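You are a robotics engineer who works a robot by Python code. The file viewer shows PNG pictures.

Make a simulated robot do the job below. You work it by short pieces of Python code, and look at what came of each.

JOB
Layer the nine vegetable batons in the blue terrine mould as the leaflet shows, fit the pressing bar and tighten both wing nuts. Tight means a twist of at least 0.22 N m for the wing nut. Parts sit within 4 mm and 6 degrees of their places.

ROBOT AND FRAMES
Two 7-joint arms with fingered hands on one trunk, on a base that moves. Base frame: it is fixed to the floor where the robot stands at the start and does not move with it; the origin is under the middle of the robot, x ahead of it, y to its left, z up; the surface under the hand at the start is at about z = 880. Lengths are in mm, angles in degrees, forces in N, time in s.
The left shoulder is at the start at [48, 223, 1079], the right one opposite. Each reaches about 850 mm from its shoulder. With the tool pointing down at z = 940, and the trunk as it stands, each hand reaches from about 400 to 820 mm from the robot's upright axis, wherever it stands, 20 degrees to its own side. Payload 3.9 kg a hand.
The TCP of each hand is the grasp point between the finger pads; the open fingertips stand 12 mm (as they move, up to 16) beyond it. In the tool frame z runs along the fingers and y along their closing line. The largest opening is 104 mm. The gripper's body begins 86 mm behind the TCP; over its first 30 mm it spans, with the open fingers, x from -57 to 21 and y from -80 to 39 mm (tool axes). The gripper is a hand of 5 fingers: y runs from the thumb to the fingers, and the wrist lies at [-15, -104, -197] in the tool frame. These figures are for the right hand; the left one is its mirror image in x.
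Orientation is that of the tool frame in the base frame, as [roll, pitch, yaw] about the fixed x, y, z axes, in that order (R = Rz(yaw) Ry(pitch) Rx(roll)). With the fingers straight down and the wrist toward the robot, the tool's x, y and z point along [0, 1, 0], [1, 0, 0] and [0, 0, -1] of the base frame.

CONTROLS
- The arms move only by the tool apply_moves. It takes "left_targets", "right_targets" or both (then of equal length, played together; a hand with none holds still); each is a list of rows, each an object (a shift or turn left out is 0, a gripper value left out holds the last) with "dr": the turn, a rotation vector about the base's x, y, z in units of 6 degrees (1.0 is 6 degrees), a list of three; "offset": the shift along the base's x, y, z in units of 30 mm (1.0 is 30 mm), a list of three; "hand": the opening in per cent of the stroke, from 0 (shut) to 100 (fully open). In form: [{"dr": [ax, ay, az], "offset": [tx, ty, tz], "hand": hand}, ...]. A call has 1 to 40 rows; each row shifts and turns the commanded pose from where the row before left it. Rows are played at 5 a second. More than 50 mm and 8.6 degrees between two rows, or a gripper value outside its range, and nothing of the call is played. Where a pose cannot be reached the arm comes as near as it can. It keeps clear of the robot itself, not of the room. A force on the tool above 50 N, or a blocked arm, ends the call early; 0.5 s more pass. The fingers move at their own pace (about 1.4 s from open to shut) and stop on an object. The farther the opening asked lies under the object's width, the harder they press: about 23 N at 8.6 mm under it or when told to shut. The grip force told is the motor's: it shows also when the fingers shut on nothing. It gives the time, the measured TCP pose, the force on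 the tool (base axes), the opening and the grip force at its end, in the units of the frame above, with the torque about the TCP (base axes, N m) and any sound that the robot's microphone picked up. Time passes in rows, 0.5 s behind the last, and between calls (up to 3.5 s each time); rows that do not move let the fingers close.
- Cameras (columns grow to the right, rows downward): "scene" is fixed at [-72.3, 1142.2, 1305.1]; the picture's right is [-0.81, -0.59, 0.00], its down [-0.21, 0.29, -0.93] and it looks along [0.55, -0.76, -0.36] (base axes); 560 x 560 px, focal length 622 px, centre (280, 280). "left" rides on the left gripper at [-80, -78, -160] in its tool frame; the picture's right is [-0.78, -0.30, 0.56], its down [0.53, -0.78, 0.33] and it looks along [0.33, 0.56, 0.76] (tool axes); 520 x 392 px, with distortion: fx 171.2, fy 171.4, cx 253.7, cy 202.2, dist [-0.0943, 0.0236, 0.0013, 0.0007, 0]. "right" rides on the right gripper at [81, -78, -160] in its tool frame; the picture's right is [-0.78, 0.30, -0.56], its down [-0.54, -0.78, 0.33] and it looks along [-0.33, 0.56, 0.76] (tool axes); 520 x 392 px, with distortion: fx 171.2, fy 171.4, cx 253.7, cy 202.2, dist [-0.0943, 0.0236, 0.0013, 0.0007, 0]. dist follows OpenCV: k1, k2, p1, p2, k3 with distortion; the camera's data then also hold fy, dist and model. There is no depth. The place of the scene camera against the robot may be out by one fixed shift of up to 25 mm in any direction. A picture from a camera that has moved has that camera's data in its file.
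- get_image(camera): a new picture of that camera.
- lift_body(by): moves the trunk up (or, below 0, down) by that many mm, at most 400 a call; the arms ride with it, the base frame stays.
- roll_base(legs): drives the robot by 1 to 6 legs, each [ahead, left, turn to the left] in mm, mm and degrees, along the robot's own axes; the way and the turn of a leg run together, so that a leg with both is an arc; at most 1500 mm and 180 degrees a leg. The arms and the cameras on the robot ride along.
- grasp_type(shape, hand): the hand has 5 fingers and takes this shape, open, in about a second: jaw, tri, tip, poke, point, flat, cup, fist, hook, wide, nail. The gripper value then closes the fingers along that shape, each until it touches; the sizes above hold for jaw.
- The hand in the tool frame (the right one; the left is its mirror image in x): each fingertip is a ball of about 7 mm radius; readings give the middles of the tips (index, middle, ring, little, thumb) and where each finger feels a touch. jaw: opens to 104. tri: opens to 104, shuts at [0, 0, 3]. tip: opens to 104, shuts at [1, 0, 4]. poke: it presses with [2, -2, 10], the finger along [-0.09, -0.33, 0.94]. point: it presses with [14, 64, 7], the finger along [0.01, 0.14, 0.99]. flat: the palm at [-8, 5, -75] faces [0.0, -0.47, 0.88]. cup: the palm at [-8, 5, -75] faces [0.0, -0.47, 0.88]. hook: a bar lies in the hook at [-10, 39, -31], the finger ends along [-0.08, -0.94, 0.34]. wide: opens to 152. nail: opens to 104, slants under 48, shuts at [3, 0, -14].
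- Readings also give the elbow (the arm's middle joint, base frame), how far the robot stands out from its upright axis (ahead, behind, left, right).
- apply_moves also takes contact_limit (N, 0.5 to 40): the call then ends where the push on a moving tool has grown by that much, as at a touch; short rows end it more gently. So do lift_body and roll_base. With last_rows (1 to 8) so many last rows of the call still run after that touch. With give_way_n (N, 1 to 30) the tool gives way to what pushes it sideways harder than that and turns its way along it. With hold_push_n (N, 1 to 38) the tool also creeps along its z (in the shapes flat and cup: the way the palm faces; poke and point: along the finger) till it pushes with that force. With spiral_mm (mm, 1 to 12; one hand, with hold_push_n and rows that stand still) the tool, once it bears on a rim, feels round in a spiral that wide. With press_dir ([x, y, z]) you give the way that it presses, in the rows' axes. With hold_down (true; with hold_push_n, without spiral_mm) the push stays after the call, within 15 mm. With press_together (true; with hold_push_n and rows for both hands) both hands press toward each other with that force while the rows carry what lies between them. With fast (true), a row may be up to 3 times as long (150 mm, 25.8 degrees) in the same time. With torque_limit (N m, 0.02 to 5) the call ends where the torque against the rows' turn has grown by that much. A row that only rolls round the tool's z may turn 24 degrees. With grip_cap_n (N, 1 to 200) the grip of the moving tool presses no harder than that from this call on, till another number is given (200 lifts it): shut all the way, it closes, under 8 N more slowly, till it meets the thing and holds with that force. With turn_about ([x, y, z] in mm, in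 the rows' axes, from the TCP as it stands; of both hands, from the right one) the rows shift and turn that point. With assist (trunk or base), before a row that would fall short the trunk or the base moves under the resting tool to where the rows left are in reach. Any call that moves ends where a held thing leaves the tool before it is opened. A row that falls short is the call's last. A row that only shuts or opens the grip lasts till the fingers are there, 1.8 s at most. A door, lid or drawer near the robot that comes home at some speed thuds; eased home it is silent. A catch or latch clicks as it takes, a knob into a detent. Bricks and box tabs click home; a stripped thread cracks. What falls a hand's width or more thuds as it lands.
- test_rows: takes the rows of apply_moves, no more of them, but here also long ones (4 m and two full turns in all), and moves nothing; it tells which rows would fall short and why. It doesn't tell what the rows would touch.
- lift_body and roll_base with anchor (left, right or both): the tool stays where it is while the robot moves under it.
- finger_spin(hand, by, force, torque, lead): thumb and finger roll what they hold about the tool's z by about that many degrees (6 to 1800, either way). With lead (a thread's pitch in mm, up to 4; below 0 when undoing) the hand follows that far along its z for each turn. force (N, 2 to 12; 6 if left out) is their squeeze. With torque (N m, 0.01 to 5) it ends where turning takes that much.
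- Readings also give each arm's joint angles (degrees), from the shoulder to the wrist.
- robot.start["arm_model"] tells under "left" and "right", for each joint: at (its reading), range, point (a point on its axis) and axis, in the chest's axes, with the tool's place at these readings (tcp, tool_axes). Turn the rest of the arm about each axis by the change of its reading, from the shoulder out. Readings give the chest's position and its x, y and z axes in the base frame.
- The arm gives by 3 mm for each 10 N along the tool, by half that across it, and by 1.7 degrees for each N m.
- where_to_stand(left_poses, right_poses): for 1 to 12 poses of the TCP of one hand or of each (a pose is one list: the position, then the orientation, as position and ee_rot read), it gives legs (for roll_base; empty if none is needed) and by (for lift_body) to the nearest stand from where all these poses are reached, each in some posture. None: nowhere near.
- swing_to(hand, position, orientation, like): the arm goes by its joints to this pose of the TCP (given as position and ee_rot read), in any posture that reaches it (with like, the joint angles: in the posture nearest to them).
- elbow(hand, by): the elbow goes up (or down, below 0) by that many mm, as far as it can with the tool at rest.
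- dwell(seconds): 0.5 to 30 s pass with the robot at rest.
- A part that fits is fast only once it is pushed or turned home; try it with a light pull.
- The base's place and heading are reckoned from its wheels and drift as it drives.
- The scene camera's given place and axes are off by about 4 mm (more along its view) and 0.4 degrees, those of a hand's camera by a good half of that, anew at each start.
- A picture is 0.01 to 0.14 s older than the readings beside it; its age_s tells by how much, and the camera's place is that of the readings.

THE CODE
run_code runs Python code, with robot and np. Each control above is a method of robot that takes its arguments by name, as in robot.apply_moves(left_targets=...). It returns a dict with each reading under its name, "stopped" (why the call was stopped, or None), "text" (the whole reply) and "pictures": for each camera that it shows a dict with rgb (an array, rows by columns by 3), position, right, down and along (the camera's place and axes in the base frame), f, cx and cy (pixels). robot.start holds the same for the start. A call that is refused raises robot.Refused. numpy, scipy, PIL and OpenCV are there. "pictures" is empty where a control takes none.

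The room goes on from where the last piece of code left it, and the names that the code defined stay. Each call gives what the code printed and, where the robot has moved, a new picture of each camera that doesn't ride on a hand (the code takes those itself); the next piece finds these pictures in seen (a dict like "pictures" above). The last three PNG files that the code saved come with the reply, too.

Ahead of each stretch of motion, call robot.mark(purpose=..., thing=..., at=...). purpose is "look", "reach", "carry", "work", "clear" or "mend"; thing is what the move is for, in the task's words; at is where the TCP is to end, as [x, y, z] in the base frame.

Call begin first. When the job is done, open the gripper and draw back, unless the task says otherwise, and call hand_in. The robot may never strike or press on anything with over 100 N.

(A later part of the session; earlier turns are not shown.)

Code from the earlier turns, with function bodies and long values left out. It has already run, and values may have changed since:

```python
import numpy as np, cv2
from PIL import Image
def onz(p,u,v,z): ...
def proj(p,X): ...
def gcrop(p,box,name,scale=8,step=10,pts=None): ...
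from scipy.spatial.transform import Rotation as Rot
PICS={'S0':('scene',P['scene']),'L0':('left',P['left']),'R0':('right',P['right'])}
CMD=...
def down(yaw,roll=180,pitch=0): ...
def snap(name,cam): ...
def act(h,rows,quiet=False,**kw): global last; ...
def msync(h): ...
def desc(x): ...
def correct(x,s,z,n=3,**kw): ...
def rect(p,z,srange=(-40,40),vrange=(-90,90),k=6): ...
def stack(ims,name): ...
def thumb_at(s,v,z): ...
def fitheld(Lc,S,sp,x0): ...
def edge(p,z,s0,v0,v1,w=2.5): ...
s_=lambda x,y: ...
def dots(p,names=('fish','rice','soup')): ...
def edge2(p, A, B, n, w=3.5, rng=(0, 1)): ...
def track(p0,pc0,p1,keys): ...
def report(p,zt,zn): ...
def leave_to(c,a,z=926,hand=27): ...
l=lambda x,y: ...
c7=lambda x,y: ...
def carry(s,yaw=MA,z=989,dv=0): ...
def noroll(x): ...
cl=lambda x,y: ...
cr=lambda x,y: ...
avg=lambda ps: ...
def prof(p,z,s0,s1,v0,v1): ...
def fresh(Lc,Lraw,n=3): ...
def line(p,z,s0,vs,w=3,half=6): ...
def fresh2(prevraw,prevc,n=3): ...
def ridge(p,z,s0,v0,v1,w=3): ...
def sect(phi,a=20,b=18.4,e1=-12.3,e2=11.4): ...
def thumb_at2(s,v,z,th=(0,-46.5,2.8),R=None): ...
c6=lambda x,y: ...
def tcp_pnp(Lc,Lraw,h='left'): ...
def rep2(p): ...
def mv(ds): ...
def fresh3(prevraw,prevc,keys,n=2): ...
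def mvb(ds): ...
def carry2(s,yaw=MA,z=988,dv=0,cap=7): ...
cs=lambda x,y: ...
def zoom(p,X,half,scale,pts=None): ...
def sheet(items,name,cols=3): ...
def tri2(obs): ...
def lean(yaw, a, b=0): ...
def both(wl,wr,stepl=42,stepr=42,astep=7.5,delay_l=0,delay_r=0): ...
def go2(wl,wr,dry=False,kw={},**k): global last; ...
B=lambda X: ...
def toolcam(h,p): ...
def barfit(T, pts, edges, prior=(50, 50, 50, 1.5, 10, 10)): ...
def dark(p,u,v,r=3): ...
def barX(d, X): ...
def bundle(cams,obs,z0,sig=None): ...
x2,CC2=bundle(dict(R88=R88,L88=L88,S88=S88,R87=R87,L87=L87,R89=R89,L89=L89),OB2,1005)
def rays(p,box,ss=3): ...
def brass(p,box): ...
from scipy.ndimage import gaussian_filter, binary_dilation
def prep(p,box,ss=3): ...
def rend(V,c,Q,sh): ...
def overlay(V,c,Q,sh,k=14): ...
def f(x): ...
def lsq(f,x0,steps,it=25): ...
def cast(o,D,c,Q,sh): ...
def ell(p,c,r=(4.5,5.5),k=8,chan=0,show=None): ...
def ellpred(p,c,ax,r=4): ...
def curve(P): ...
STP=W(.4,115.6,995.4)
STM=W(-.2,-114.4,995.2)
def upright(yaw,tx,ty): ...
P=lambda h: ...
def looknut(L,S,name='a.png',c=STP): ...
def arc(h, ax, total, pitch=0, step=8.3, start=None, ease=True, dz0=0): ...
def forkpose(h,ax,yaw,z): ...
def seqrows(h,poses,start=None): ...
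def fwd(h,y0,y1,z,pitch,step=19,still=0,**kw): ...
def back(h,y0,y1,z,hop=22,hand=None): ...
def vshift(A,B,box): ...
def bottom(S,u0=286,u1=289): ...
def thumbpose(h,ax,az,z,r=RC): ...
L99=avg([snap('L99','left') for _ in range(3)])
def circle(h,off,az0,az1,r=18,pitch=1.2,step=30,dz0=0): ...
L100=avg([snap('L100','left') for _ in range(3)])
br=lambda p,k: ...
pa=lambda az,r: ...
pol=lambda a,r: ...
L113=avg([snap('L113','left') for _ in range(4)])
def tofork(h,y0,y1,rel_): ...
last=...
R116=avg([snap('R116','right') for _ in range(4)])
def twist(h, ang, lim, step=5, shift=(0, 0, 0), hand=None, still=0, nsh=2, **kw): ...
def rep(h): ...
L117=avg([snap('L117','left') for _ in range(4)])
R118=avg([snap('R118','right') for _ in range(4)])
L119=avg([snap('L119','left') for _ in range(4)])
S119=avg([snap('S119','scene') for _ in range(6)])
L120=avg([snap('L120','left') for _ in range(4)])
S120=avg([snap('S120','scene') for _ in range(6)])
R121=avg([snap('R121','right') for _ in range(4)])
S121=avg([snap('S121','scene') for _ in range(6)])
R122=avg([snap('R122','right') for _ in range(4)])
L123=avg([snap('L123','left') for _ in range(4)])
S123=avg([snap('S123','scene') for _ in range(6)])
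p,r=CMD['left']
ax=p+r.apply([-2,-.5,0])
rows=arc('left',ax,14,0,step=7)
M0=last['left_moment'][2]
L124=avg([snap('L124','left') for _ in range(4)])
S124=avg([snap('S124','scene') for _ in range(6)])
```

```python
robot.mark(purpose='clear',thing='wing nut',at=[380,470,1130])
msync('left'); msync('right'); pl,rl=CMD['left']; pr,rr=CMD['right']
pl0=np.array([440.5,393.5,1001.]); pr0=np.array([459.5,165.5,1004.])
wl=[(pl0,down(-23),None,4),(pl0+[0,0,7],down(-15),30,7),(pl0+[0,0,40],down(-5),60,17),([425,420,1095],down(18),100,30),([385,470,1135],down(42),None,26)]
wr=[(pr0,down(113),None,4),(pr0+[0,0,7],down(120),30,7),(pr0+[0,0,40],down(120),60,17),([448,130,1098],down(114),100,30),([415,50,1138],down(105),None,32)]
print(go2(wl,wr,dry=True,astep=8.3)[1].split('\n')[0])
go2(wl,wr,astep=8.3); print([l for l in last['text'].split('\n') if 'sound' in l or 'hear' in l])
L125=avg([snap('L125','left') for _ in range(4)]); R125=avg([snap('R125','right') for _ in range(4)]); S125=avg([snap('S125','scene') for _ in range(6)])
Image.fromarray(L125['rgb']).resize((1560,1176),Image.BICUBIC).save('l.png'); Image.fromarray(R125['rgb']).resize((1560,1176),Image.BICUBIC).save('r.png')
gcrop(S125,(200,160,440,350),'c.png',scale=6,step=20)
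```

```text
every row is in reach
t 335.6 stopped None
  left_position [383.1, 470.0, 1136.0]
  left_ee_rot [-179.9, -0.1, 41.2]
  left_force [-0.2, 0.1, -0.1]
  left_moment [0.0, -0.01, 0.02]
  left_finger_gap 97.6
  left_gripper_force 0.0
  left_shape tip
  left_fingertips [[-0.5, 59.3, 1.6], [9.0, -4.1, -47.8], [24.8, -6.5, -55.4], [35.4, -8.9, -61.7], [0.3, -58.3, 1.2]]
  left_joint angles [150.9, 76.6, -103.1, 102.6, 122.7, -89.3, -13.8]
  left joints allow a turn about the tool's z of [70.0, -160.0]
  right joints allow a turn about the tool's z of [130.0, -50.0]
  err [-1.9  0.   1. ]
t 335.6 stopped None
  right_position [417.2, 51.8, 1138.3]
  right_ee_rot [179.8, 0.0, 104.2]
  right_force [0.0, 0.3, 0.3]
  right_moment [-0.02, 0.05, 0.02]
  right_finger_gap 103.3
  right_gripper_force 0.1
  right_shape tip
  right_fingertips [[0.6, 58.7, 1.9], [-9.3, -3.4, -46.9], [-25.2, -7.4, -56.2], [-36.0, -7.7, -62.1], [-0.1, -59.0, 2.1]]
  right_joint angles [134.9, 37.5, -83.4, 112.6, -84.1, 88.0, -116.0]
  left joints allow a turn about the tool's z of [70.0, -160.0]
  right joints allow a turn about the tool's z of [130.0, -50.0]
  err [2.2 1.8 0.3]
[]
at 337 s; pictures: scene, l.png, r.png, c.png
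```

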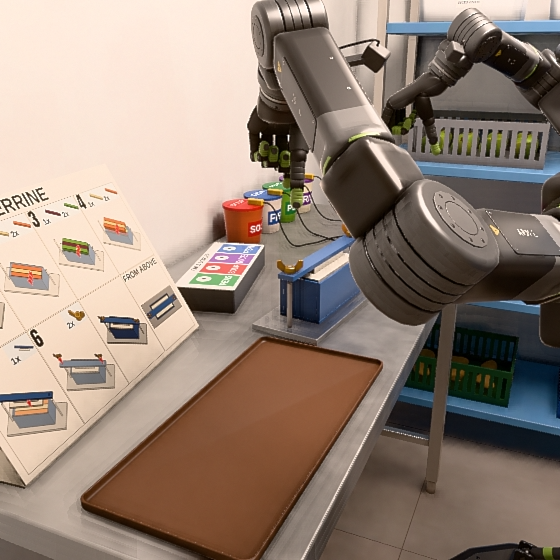

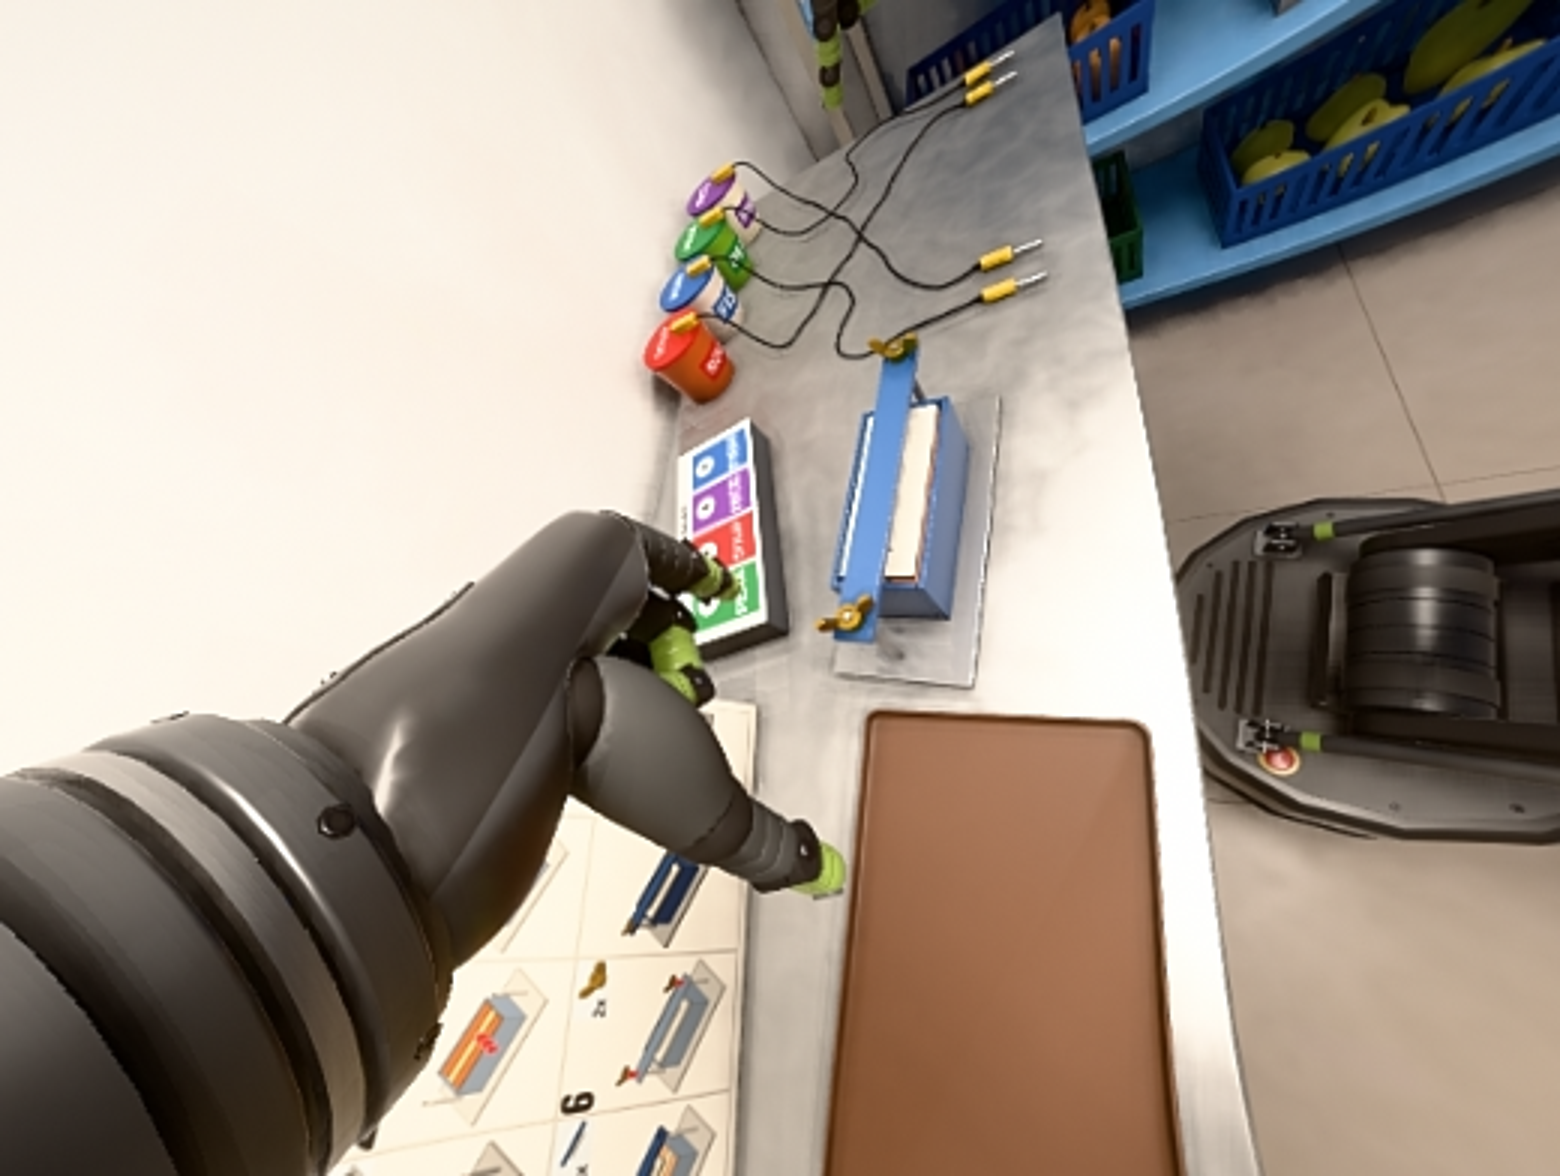

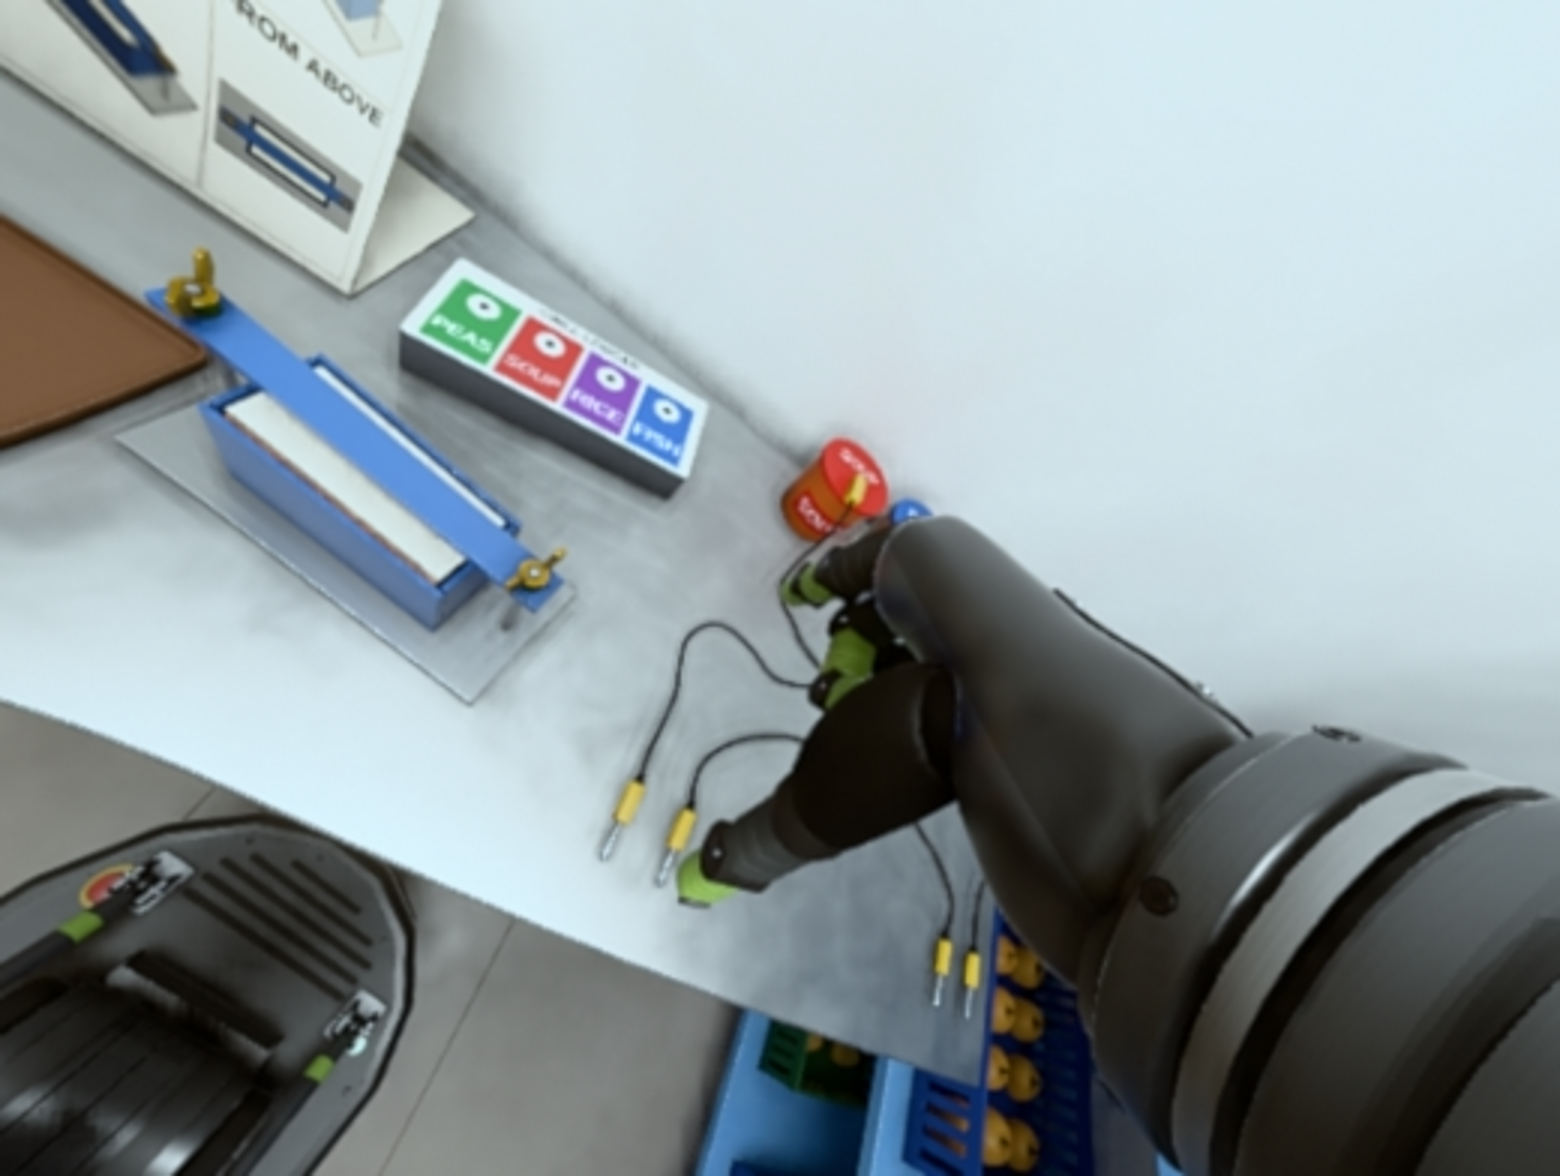

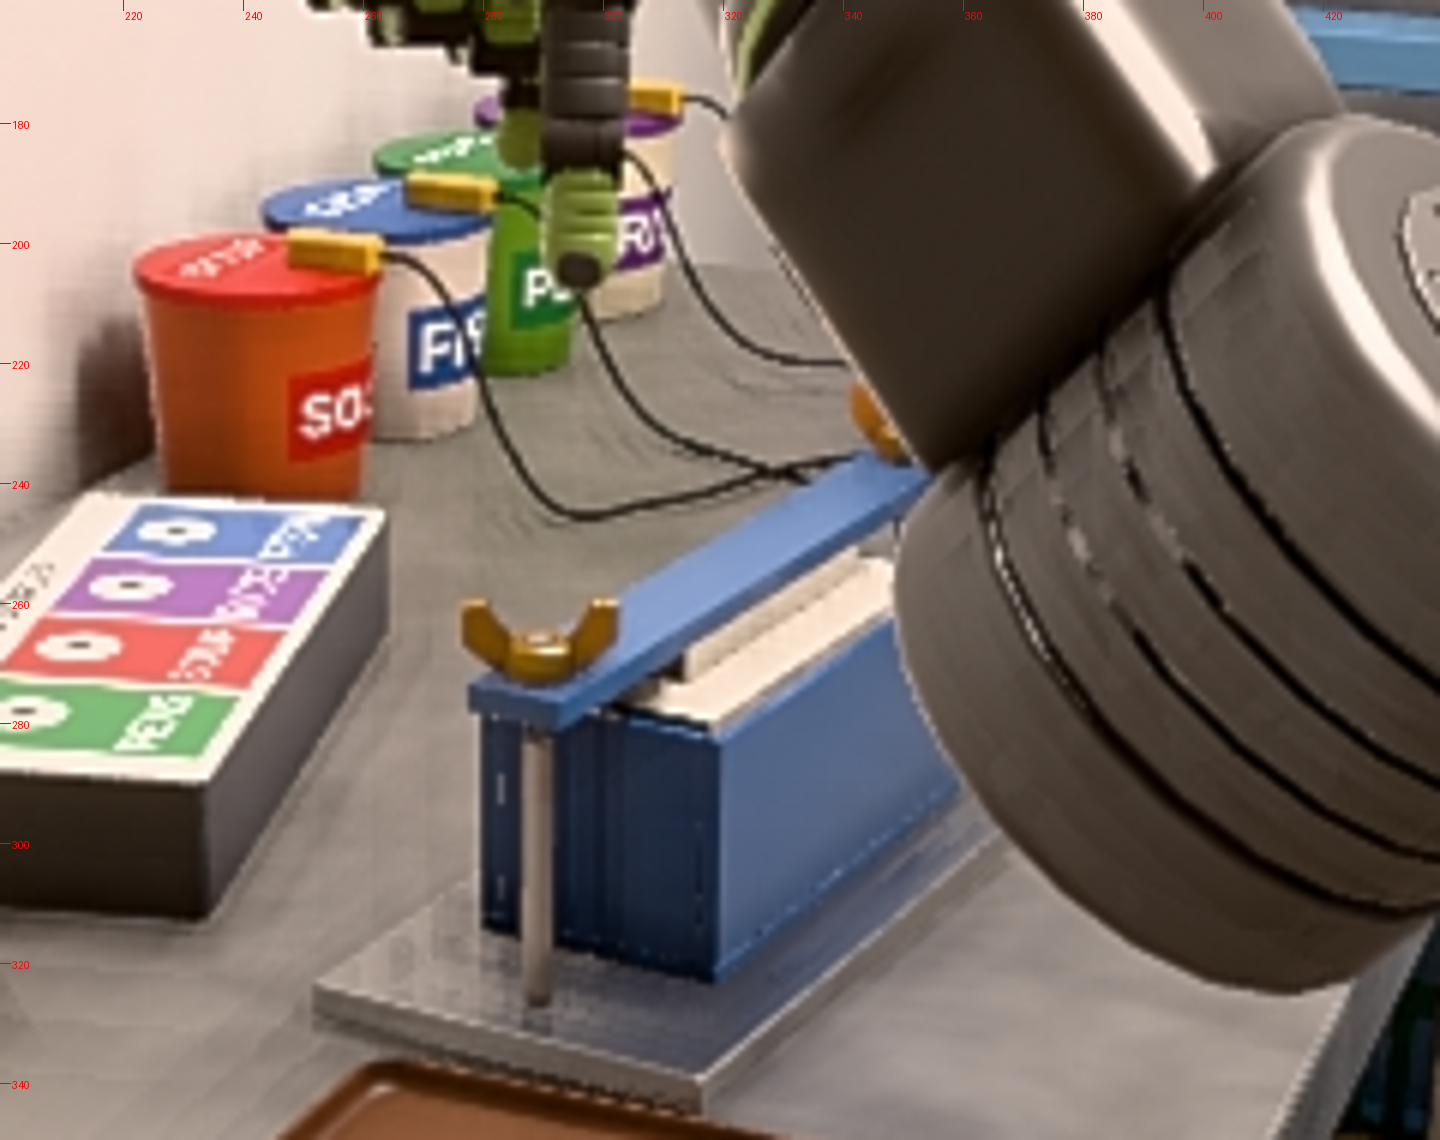

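```python
def wingaz(p,c,zc,half=32):
    # azimuth of the wing line: best match of the nut's outline
    u,v=np.round(proj(p,c)[0]).astype(int); box=(u-half,v-half,u+half,v+half); V=prep(p,box,2); a=V['a']
    V['m']=np.clip(((a[...,0]-a[...,2])/(a[...,0]+8)-.45)/.3,0,1)*(a[...,1]<a[...,0]*.93)*(a[...,1]>a[...,0]*.55); return V
SH3=np.array([8.8,9.5,4,14,2.5,11,7,55,2.3]); ims=[]
for nm,p,c,az0 in[('A',R125,STP+[0,0,.7],35),('A',L125,STP+[0,0,.7],35),('B',R125,STM+[0,0,.7],-10),('B',L125,STM+[0,0,.7],-10)]:
    V=wingaz(p,c,0,16); z=lambda x:np.r_[((rend(V,c+[x[0],x[1],0],Rot.from_euler('z',x[2],degrees=True),SH3)[0]-V['m'])).ravel(),x[:2]*.05]
    x,_=lsq(z,[0,0,az0],np.array([.6,.6,3])); print(nm,np.round(x,1)); ims.append(overlay(V,c+[x[0],x[1],0],Rot.from_euler('z',x[2],degrees=True),SH3,11))
sheet(ims,'a.png',4)
az=lambda a,b:round(np.degrees(np.arctan2(*(a-b)[1::-1])),1)
print('B under load',az(onz(R122,261.5,224.5,1006),onz(R122,245,253.5,1006)))
h=onz(L124,258.3,232,996); print('A under load',az(h,onz(L124,251.8,214.5,1006.5)), 'before the last twist',az(onz(L123,257.5,233.3,996),onz(L123,250.7,215,1006.5)))
gcrop(S124,(272,252,308,282),'t1.png',scale=16,step=5); gcrop(S125,(272,252,308,282),'t2.png',scale=16,step=5); sheet([Image.open('t1.png').copy(),Image.open('t2.png').copy()],'b.png',2)
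```

```text
A [-0.5  1.8 41.2]
A [ 1.2  3.7 36.2]
B [-0.3  0.1 -8.1]
B [  3.6   1.7 -11.5]
B under load -13.2
A under load 28.7 before the last twist 30.6
at 337 s; pictures: t1.png, t2.png, b.png
```

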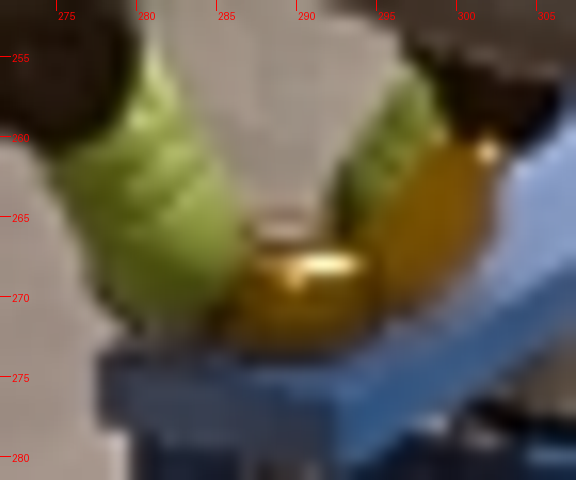

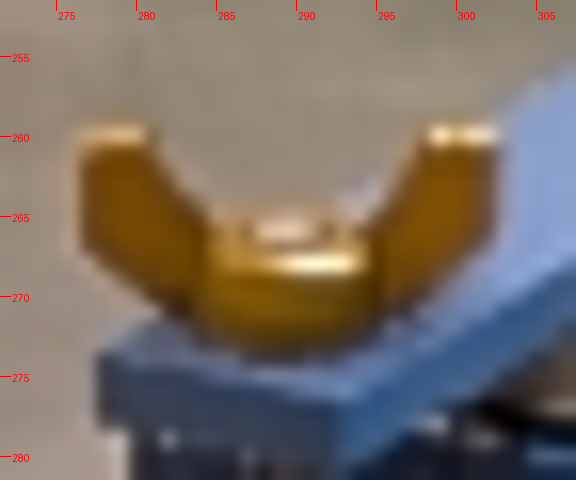

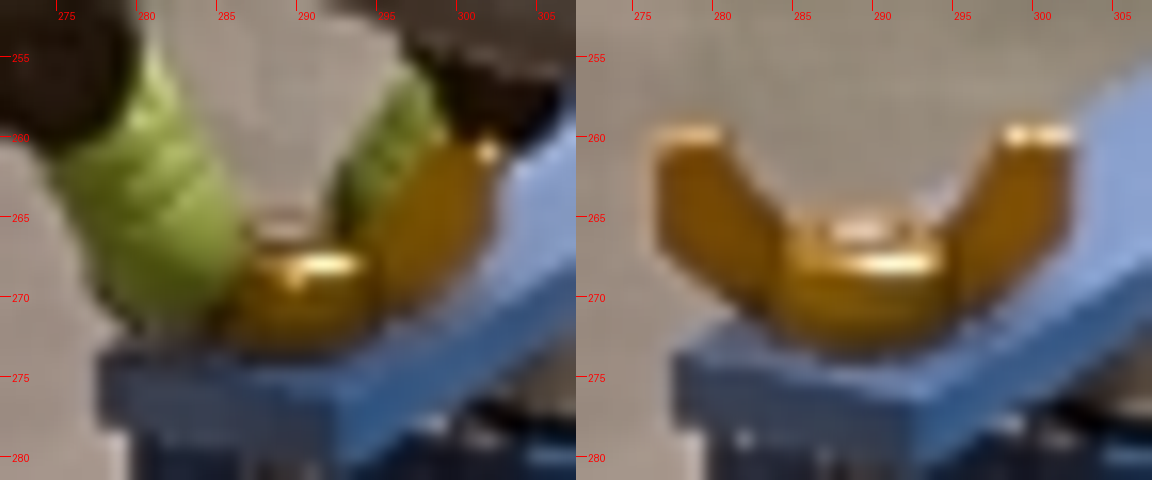

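```python
def cast(o,D,c,Q,sh):
    R,H,rh,ro,zt,ri,zo,wt,rt=sh; o=Q.inv().apply(o-c); D=Q.inv().apply(D)
    a=D[:,0]**2+D[:,1]**2; b=o[0]*D[:,0]+o[1]*D[:,1]; dd=b*b-a*(o[0]**2+o[1]**2-R*R); ok=dd>0; sq=np.sqrt(np.maximum(dd,0))
    tz0=-o[2]/D[:,2]; tz1=(-H-o[2])/D[:,2]; t0=np.maximum((-b-sq)/a,np.minimum(tz0,tz1)); t1=np.minimum((-b+sq)/a,np.maximum(tz0,tz1))
    T=np.where(ok&(t0<t1),t0,np.inf); P=o+D*tz0[:,None]; lab=np.where(np.isfinite(T),np.where(np.hypot(P[:,0],P[:,1])<rh,2,1),0)
    poly=np.array([(rt,-H+1),(R,-H+1),(ro,zo),(ro,zt),(ri,zt),(rt,0)])
    for sg in(1,-1):
        N=[];d0=[]
        for p,q in zip(poly,np.roll(poly,-1,0)):
            n=np.array([q[1]-p[1],-(q[0]-p[0])]); N.append([sg*n[0],0,n[1]]); d0.append(n@p)
        N=np.array(N+[[0,1,0],[0,-1,0]],float); d0=np.array(d0+[wt,wt]); den=D@N.T; t=(d0-N@o)/np.where(np.abs(den)<1e-12,1e-12,den)
        n=np.where(den<0,t,-np.inf).max(1); x=np.where(den>0,t,np.inf).min(1); hit=(n<x)&(n<T); T=np.where(hit,n,T); lab=np.where(hit,1,lab)
    return lab
def pv(p,c,half=24):
    u,v=np.round(c).astype(int); V=prep(p,(u-half,v-half,u+half,v+half),3); a=V['a']; r,g,b=a[...,0],a[...,1],a[...,2]
    V['m']=np.clip(((r-b)/(r+8)-.35)/.35,0,1)*(g<r*.95)*(g>r*.45); occ=((g>r*.97)&(g>b*1.3))|(a.max(2)<45); V['w']=1.0-binary_dilation(occ,iterations=1); return V
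def fitaz(p,c,z,az0,sh,half=24):
    V=pv(p,c,half); X=onz(p,*c,z)
    def f(x):
        s,h,_=rend(V,X+[x[0],x[1],0],Rot.from_euler('z',x[2],degrees=True),sh); return np.r_[((s-V['m'])*V['w']*(1-np.clip(2*h,0,1))).ravel(),x[:2]*.7]
    x,cs=lsq(f,[0,0,az0],np.array([.3,.3,1.5])); return x,overlay(V,X+[x[0],x[1],0],Rot.from_euler('z',x[2],degrees=True),sh,7),V,X
SH4=np.array([8.8,9.5,4,20.5,10.5,14,-1,2.0,7.5])
cal=[(L99,(281.2,252.8),1000.5,8),(L100,(282.2,262.3),998,16),(L113,(374.2,73.2),998,8),(S125,(289.3,266),996,36),(R116,(248.3,235.7),996,12)]
Vs=[(pv(p,c,26),onz(p,*c,z)) for p,c,z,a in cal]
def f(x):
    r=[]
    for i,(V,X) in enumerate(Vs):
        s,h,_=rend(V,X+[x[9+3*i],x[10+3*i],0],Rot.from_euler('z',x[11+3*i],degrees=True),x[:9]); r.append(((s-V['m'])*V['w']*(1-np.clip(2*h,0,1))).ravel()); r.append(x[9+3*i:11+3*i]*.5)
    return np.r_[np.concatenate(r),(x[:9]-SH4)*[.5,.5,10,.2,.2,.2,.2,.5,.5]]
x,cs=lsq(f,np.r_[SH4,np.concatenate([[0,0,a] for *_,a in cal])],np.array([.2,.3,.2,.3,.3,.4,.4,.15,.3]+[.3,.3,1.5]*5),it=10); SH5=x[:9]; print(np.round(x,1))
ims=[]
for nm,p,c,z,a in[('A .16',L117,(256.7,234.5),998,67),('A .24',L119,(257.4,234.2),998,50),('A .34',L120,(258.3,233.2),998,36),('A',L123,(257.5,233.3),998,36),('A .43',L124,(258.3,232),998,29),('A end',L125,(282,205.5),998,36),('A end R',R125,(64.5,96),996,38),('A end S',S125,(289.3,266),996,36),('A .43 S',S124,(289.3,266),996,30),('A .34 S',S120,(289.3,266),996,36),
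   ('B .19',R118,(249.8,236),996,8),('B .34',R121,(251.2,238.2),996,0),('B .45',R122,(251.8,238),996,-13),('B end',R125,(178,191),996,-9),('B end L',L125,(298.5,115),998,-10)]:
    x,im,_,_=fitaz(p,c,z,a,SH5); print(nm,np.round(x,1)); ims.append(im)
sheet(ims,'a.png',5)
```

```text
[ 7.7  9.2  4.  19.6  9.8 13.5 -1.2  1.1  7.1  1.1  0.7  5.8  0.4  0.3
 16.8 -0.5  0.1 16.8 -0.2  0.7 36.2 -0.4  0.  12.6]
A .16 [-1.4 -0.9 82.5]
A .24 [-1.   0.7 62.6]
A .34 [-0.4  0.6 44.2]
A [-0.8  0.3 42.2]
A .43 [-1.2  1.7 41.6]
A end [ 0.1 -0.5 34.9]
A end R [-0.2  0.  38.2]
A end S [-0.2  0.4 38. ]
A .43 S [ 0.  0. 30.]
A .34 S [-0.8 -0.2 34.7]
B .19 [-0.7  0.3 15.7]
B .34 [-1.   0.4 13.1]
B .45 [-0.  -0.5 -0.5]
B end [-0.1  0.4 -3.9]
B end L [ 1.   0.5 -5.2]
at 337 s; pictures: a.png
```

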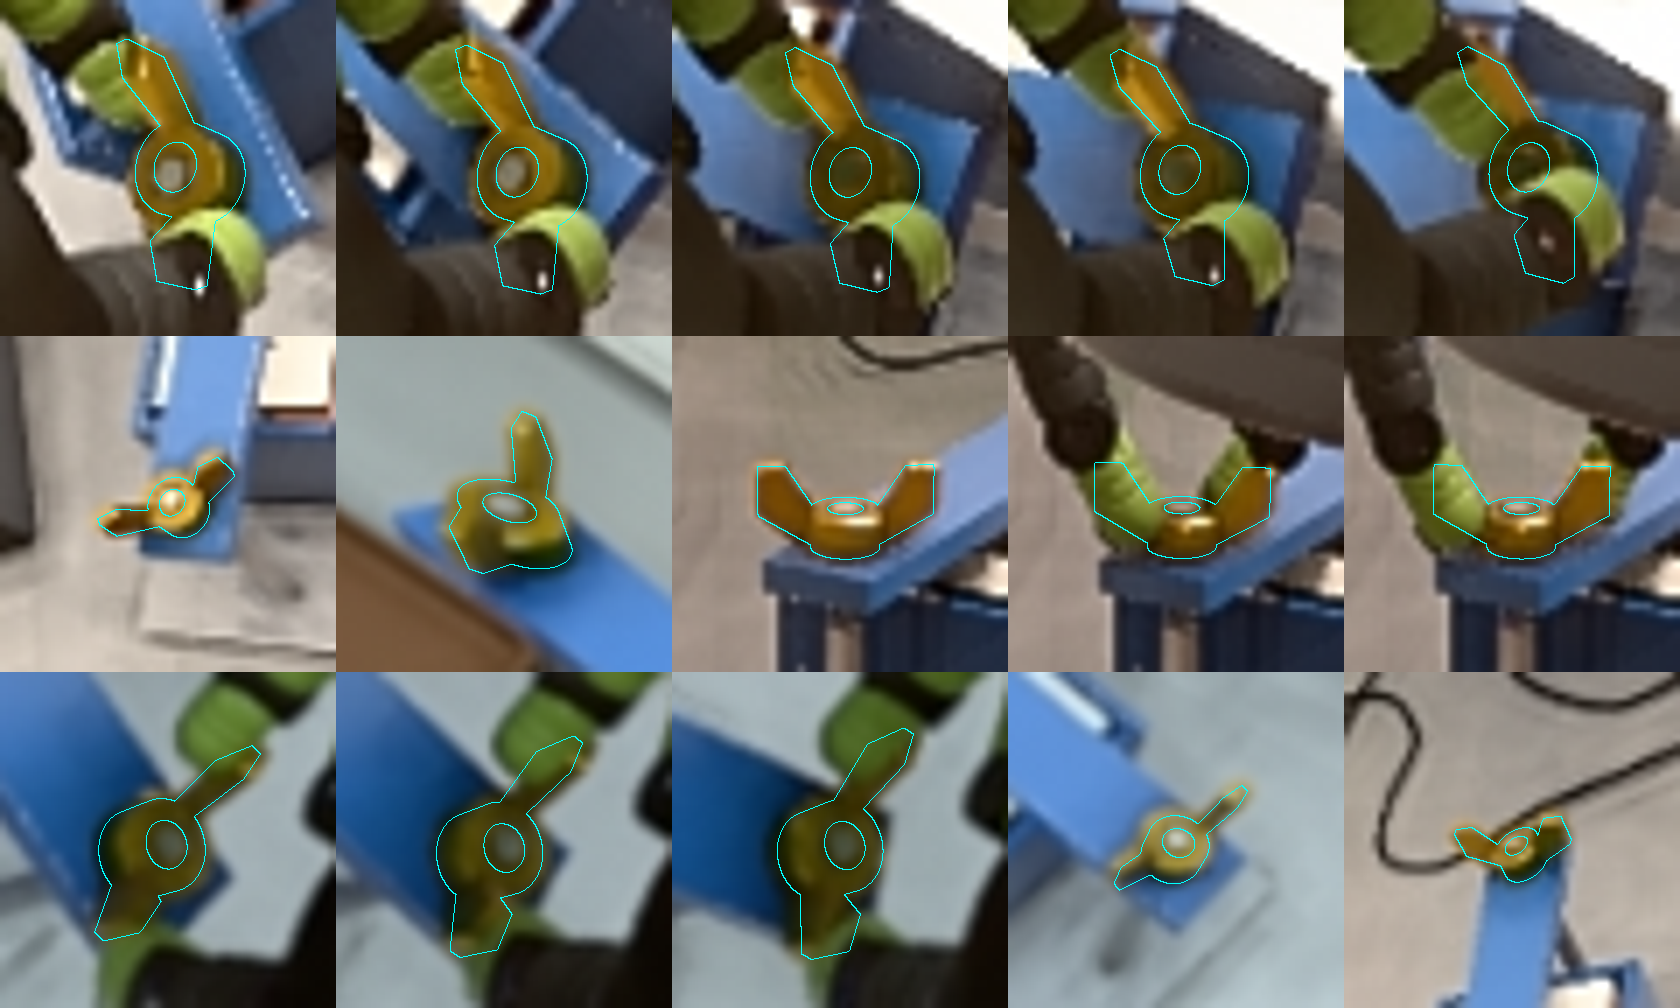

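```python
def lowedge(S,cols=range(296,301)):
    out=[]
    for u in cols:
        a=S['rgb'][262:274,u].astype(float); out.append(a[:,0]-a[:,2])
    return np.round(np.array(out)).astype(int)
for nm,S in[('119',S119),('120',S120),('121',S121),('123',S123),('124',S124),('125',S125)]:
    A=lowedge(S); cov=[]
    for col in A:
        top=np.max(col[:5]); i=int(np.argmax(col<top*.25)) if (col<top*.25).any() else 11; ref=col[max(i-3,0)]; bot=np.min(col[i:i+3]); cov.append(262+max(i-2,0)-.5+np.clip((col[max(i-2,0):i+2]-bot)/(ref-bot),0,1).sum())
    print(nm,np.round(cov,2),round(float(np.mean(cov)),2))
ims=[]
for S in(S119,S120,S123,S124,S125):
    ims.append(Image.fromarray(br(S,1.4)['rgb'][255:277,286:308]).resize((352,352),Image.NEAREST))
sheet(ims,'a.png',5)
Sc=CC2['S88']
for a in(55,45,40,35,30,25): 
    P=proj(Sc,[STP+[-r*np.cos(np.radians(a)),-r*np.sin(np.radians(a)),z] for r,z in((9,-7.5),(19.6,-.5),(19.6,10.5))]); print(a,np.round(P.ravel(),2),round(float(np.interp(298,P[:2,0],P[:2,1])),2))
```

```text
119 [269.7 269.5 268.7 267.7 267.3] 268.59
120 [271.  270.6 270.4 269.6 269.3] 270.19
121 [271.1 270.7 270.4 269.6 269.4] 270.22
123 [271.1 270.7 270.5 270.3 269.5] 270.42
124 [271.1 270.7 270.5 269.6 268.6] 270.13
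125 [270.8 270.5 269.6 269.3 268.4] 269.71
55 [294.5 270.4 300.8 265.4 300.9 258.8] 267.62
45 [294.8 270.7 301.4 266.1 301.5 259.5] 268.47
40 [294.8 270.8 301.6 266.5 301.7 259.9] 268.8
35 [294.9 271.  301.7 266.9 301.8 260.2] 269.09
30 [294.8 271.2 301.6 267.2 301.8 260.6] 269.34
25 [294.8 271.4 301.5 267.6 301.6 260.9] 269.55
at 337 s; pictures: a.png
```

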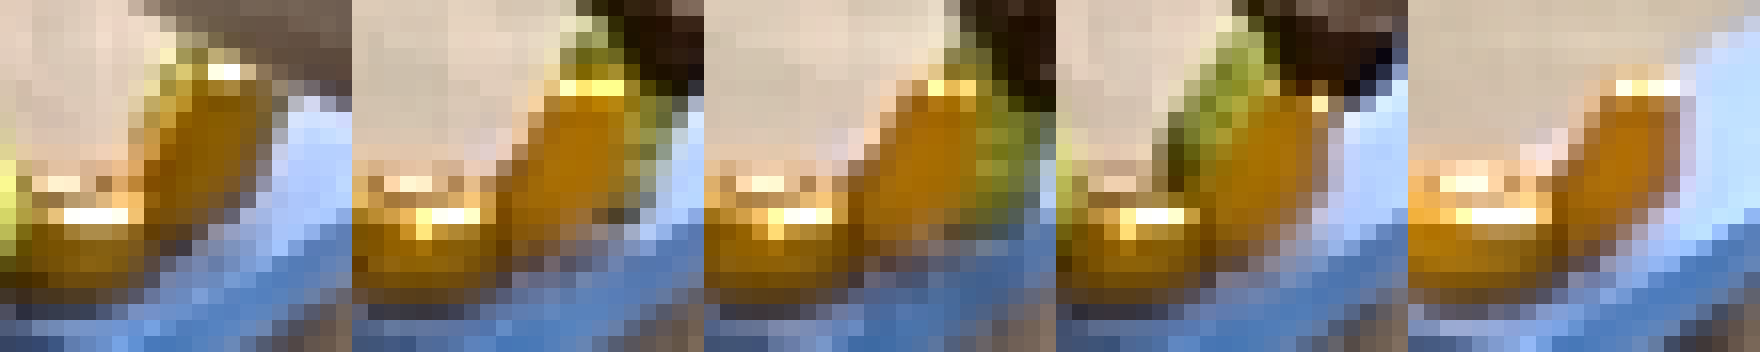

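```python
ims=[]
for p,b in[(R121,(236,216,272,260)),(R122,(236,216,272,260)),(R125,(163,174,199,210)),(L125,(281,98,317,134))]:
    gcrop(br(p,1.5 if p is not L125 and p is not R125 else 1.1),b,'tmp.png',scale=13,step=5); ims.append(Image.open('tmp.png').copy())
sheet(ims,'a.png',4)
```

```text
at 337 s; pictures: tmp.png, a.png
```

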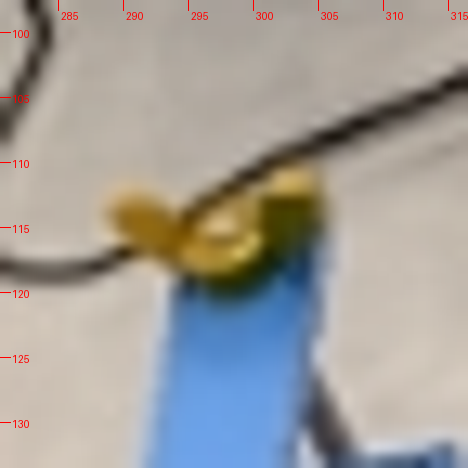

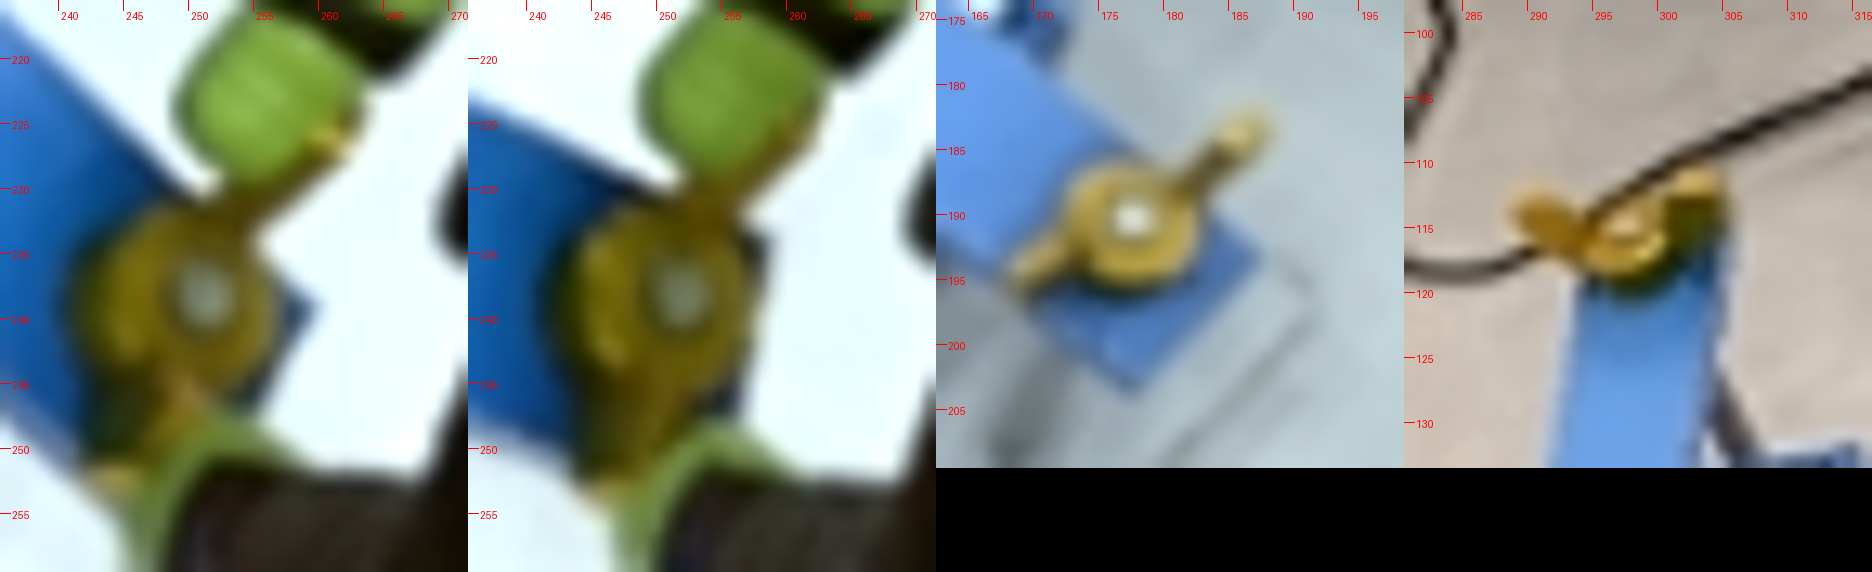

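```python
Ls=[snap('L126_%d'%i,'left') for i in range(6)]; Rs=[snap('R126_%d'%i,'right') for i in range(6)]; Ss=[snap('S126_%d'%i,'scene') for i in range(4)]
L126=avg(Ls);R126=avg(Rs);S126=avg(Ss)
print(proj(L126,[STP,STM]),proj(R126,[STP,STM]),proj(S126,[STP,STM]))
u,v=proj(L126,[STP])[0].astype(int); gcrop(L126,(u-40,v-40,u+40,v+40),'a.png',scale=10)
u,v=proj(R126,[STM])[0].astype(int); gcrop(R126,(u-40,v-40,u+40,v+40),'b.png',scale=10)
u,v=proj(S126,[(np.array(STP)+STM)/2])[0].astype(int); gcrop(S126,(u-90,v-70,u+90,v+90),'c.png',scale=5)
print(CMD['left'][0],CMD['left'][1].as_euler('xyz',degrees=True))
print(last['text'])
```

```text
[[283.1 203.3]
 [298.6 114.3]] [[ 66.3  97.9]
 [178.5 191.3]] [[289.2 266.4]
 [350.3 231.3]]
[ 385.  470. 1135.] [180.   0.  42.]
time: 335.6
left_position: [383.1, 470.0, 1136.0]
left_ee_rot: [-179.9, -0.1, 41.2]
left_force: [-0.2, 0.1, -0.1]
left_moment: [0.0, -0.01, 0.02]
left_finger_gap: 97.6
left_gripper_force: 0.0
left_shape: tip
left_fingertips: [[-0.5, 59.3, 1.6], [9.0, -4.1, -47.8], [24.8, -6.5, -55.4], [35.4, -8.9, -61.7], [0.3, -58.3, 1.2]]
left_joint angles: [150.9, 76.6, -103.1, 102.6, 122.7, -89.3, -13.8]
left_elbow: [108.7, 668.7, 1157.6]
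right_position: [417.2, 51.8, 1138.3]
right_ee_rot: [179.8, 0.0, 104.2]
right_force: [0.0, 0.3, 0.3]
right_moment: [-0.02, 0.05, 0.02]
right_finger_gap: 103.3
right_gripper_force: 0.1
right_shape: tip
right_fingertips: [[0.6, 58.7, 1.9], [-9.3, -3.4, -46.9], [-25.2, -7.4, -56.2], [-36.0, -7.7, -62.1], [-0.1, -59.0, 2.1]]
right_joint angles: [134.9, 37.5, -83.4, 112.6, -84.1, 88.0, -116.0]
right_elbow: [261.4, -274.8, 1253.8]
left joints allow a turn about the tool's z of: [70.0, -160.0]
right joints allow a turn about the tool's z of: [130.0, -50.0]
trunk travel left (down, up): [-203.0, 188.0]
robot x, y, heading: [1.1, 130.7, -0.1]
stands out: [482.0, 413.0, 604.0, 471.0]
chest position: [8.7, 132.0, 1086.9]
chest axes: [[0.9918, -0.003, -0.1274], [0.0029, 1.0, -0.0012], [0.1274, 0.0008, 0.9918]]
at 340 s; pictures: a.png, b.png, c.png
```

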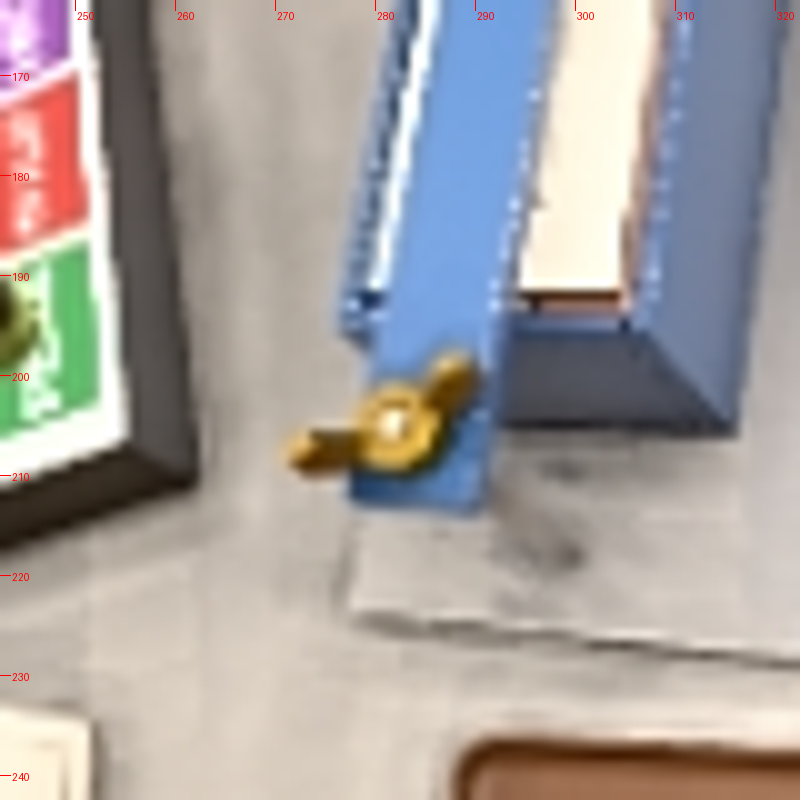

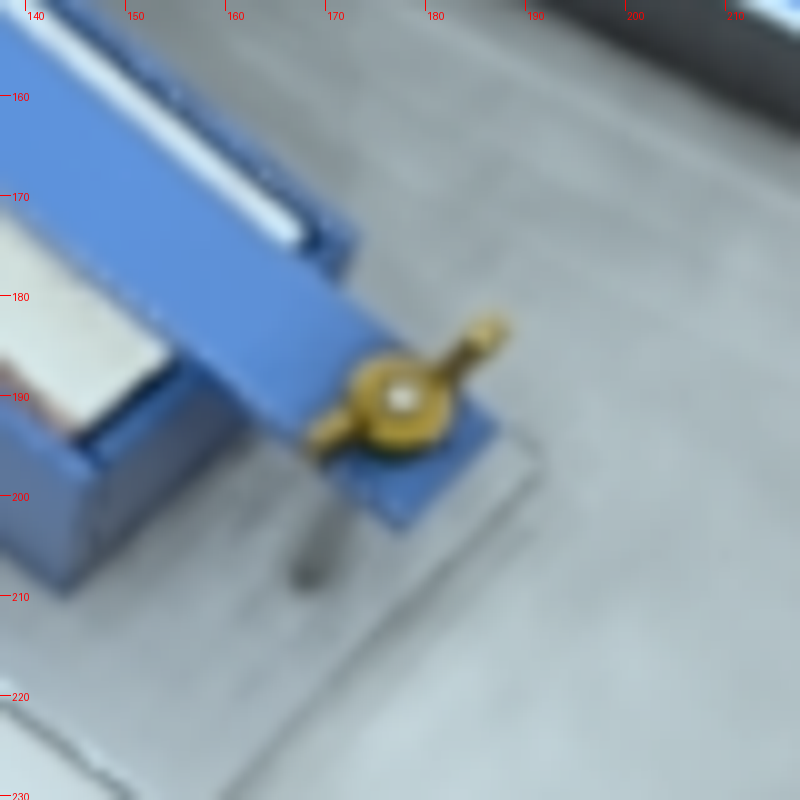

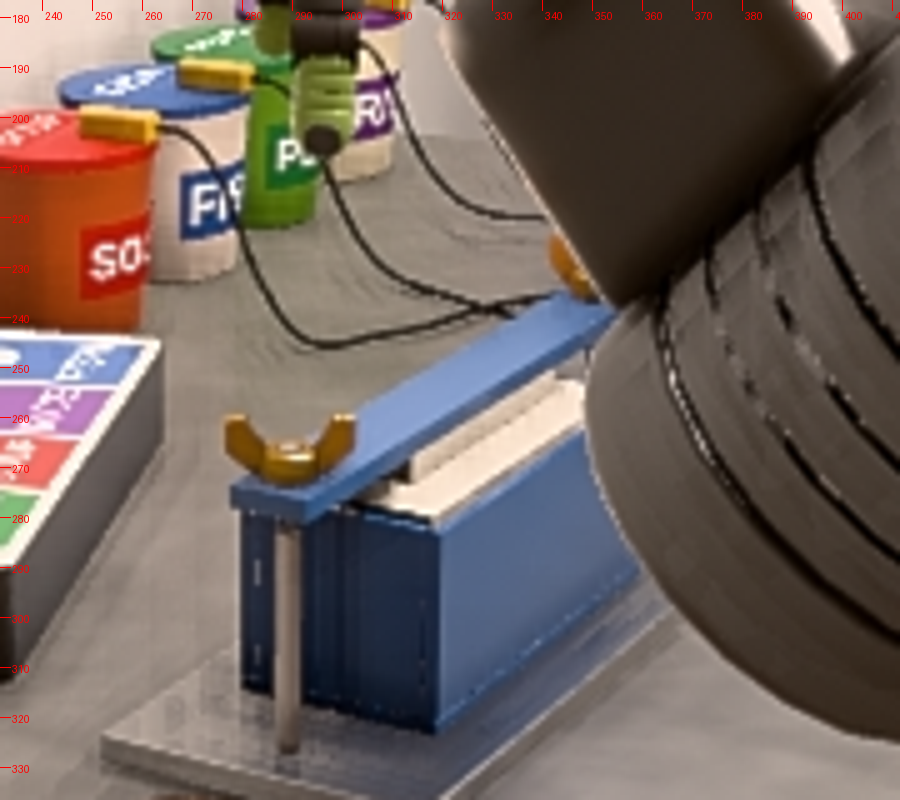

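```python
for z in (1003,1006):
    a=onz(L126,272.3,207.3,z); b=onz(L126,287.6,199.0,z); d=a-b
    print('A',z,a,b,(a+b)/2,np.degrees(np.arctan2(d[1],d[0])),np.linalg.norm(d))
    a=onz(R126,186.3,183.2,z); b=onz(R126,168.7,195.2,z); d=a-b
    print('B',z,a,b,(a+b)/2,np.degrees(np.arctan2(d[1],d[0])),np.linalg.norm(d))
print([k for k in PICS.keys()][-45:])
```

```text
A 1003 [ 454.5  405.6 1003. ] [ 425.6  384.3 1003. ] [ 440.1  395.  1003. ] 36.401838306135986 35.887820056025895
B 1003 [ 476.3  164.4 1003. ] [ 436.3  167.1 1003. ] [ 456.3  165.8 1003. ] -3.872900840368912 40.135085522280704
A 1006 [ 452.6  406.3 1006. ] [ 424.   385.3 1006. ] [ 438.3  395.8 1006. ] 36.40183830613598 35.51974328724423
B 1006 [ 474.7  163.9 1006. ] [ 435.1  166.6 1006. ] [ 454.9  165.3 1006. ] -3.872900840368908 39.72551153961766
['L112', 'R112', 'L113', 'R113', 'S113', 'L114', 'S114', 'L115', 'R115', 'S115', 'R116', 'L116', 'L117', 'S117', 'R118', 'L119', 'S119', 'L120', 'S120', 'R121', 'S121', 'R122', 'L123', 'S123', 'L124', 'S124', 'L125', 'R125', 'S125', 'L126_0', 'L126_1', 'L126_2', 'L126_3', 'L126_4', 'L126_5', 'R126_0', 'R126_1', 'R126_2', 'R126_3', 'R126_4', 'R126_5', 'S126_0', 'S126_1', 'S126_2', 'S126_3']
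at 340 s; pictures: none, as the robot has not moved
```

```python
Image.fromarray(S126['rgb']).resize((1120,1120),Image.BICUBIC).save('a.png')
Image.fromarray(L126['rgb']).resize((1040,784),Image.BICUBIC).save('b.png')
Image.fromarray(R126['rgb']).resize((1040,784),Image.BICUBIC).save('c.png')
```

```text
at 340 s; pictures: a.png, b.png, c.png
```

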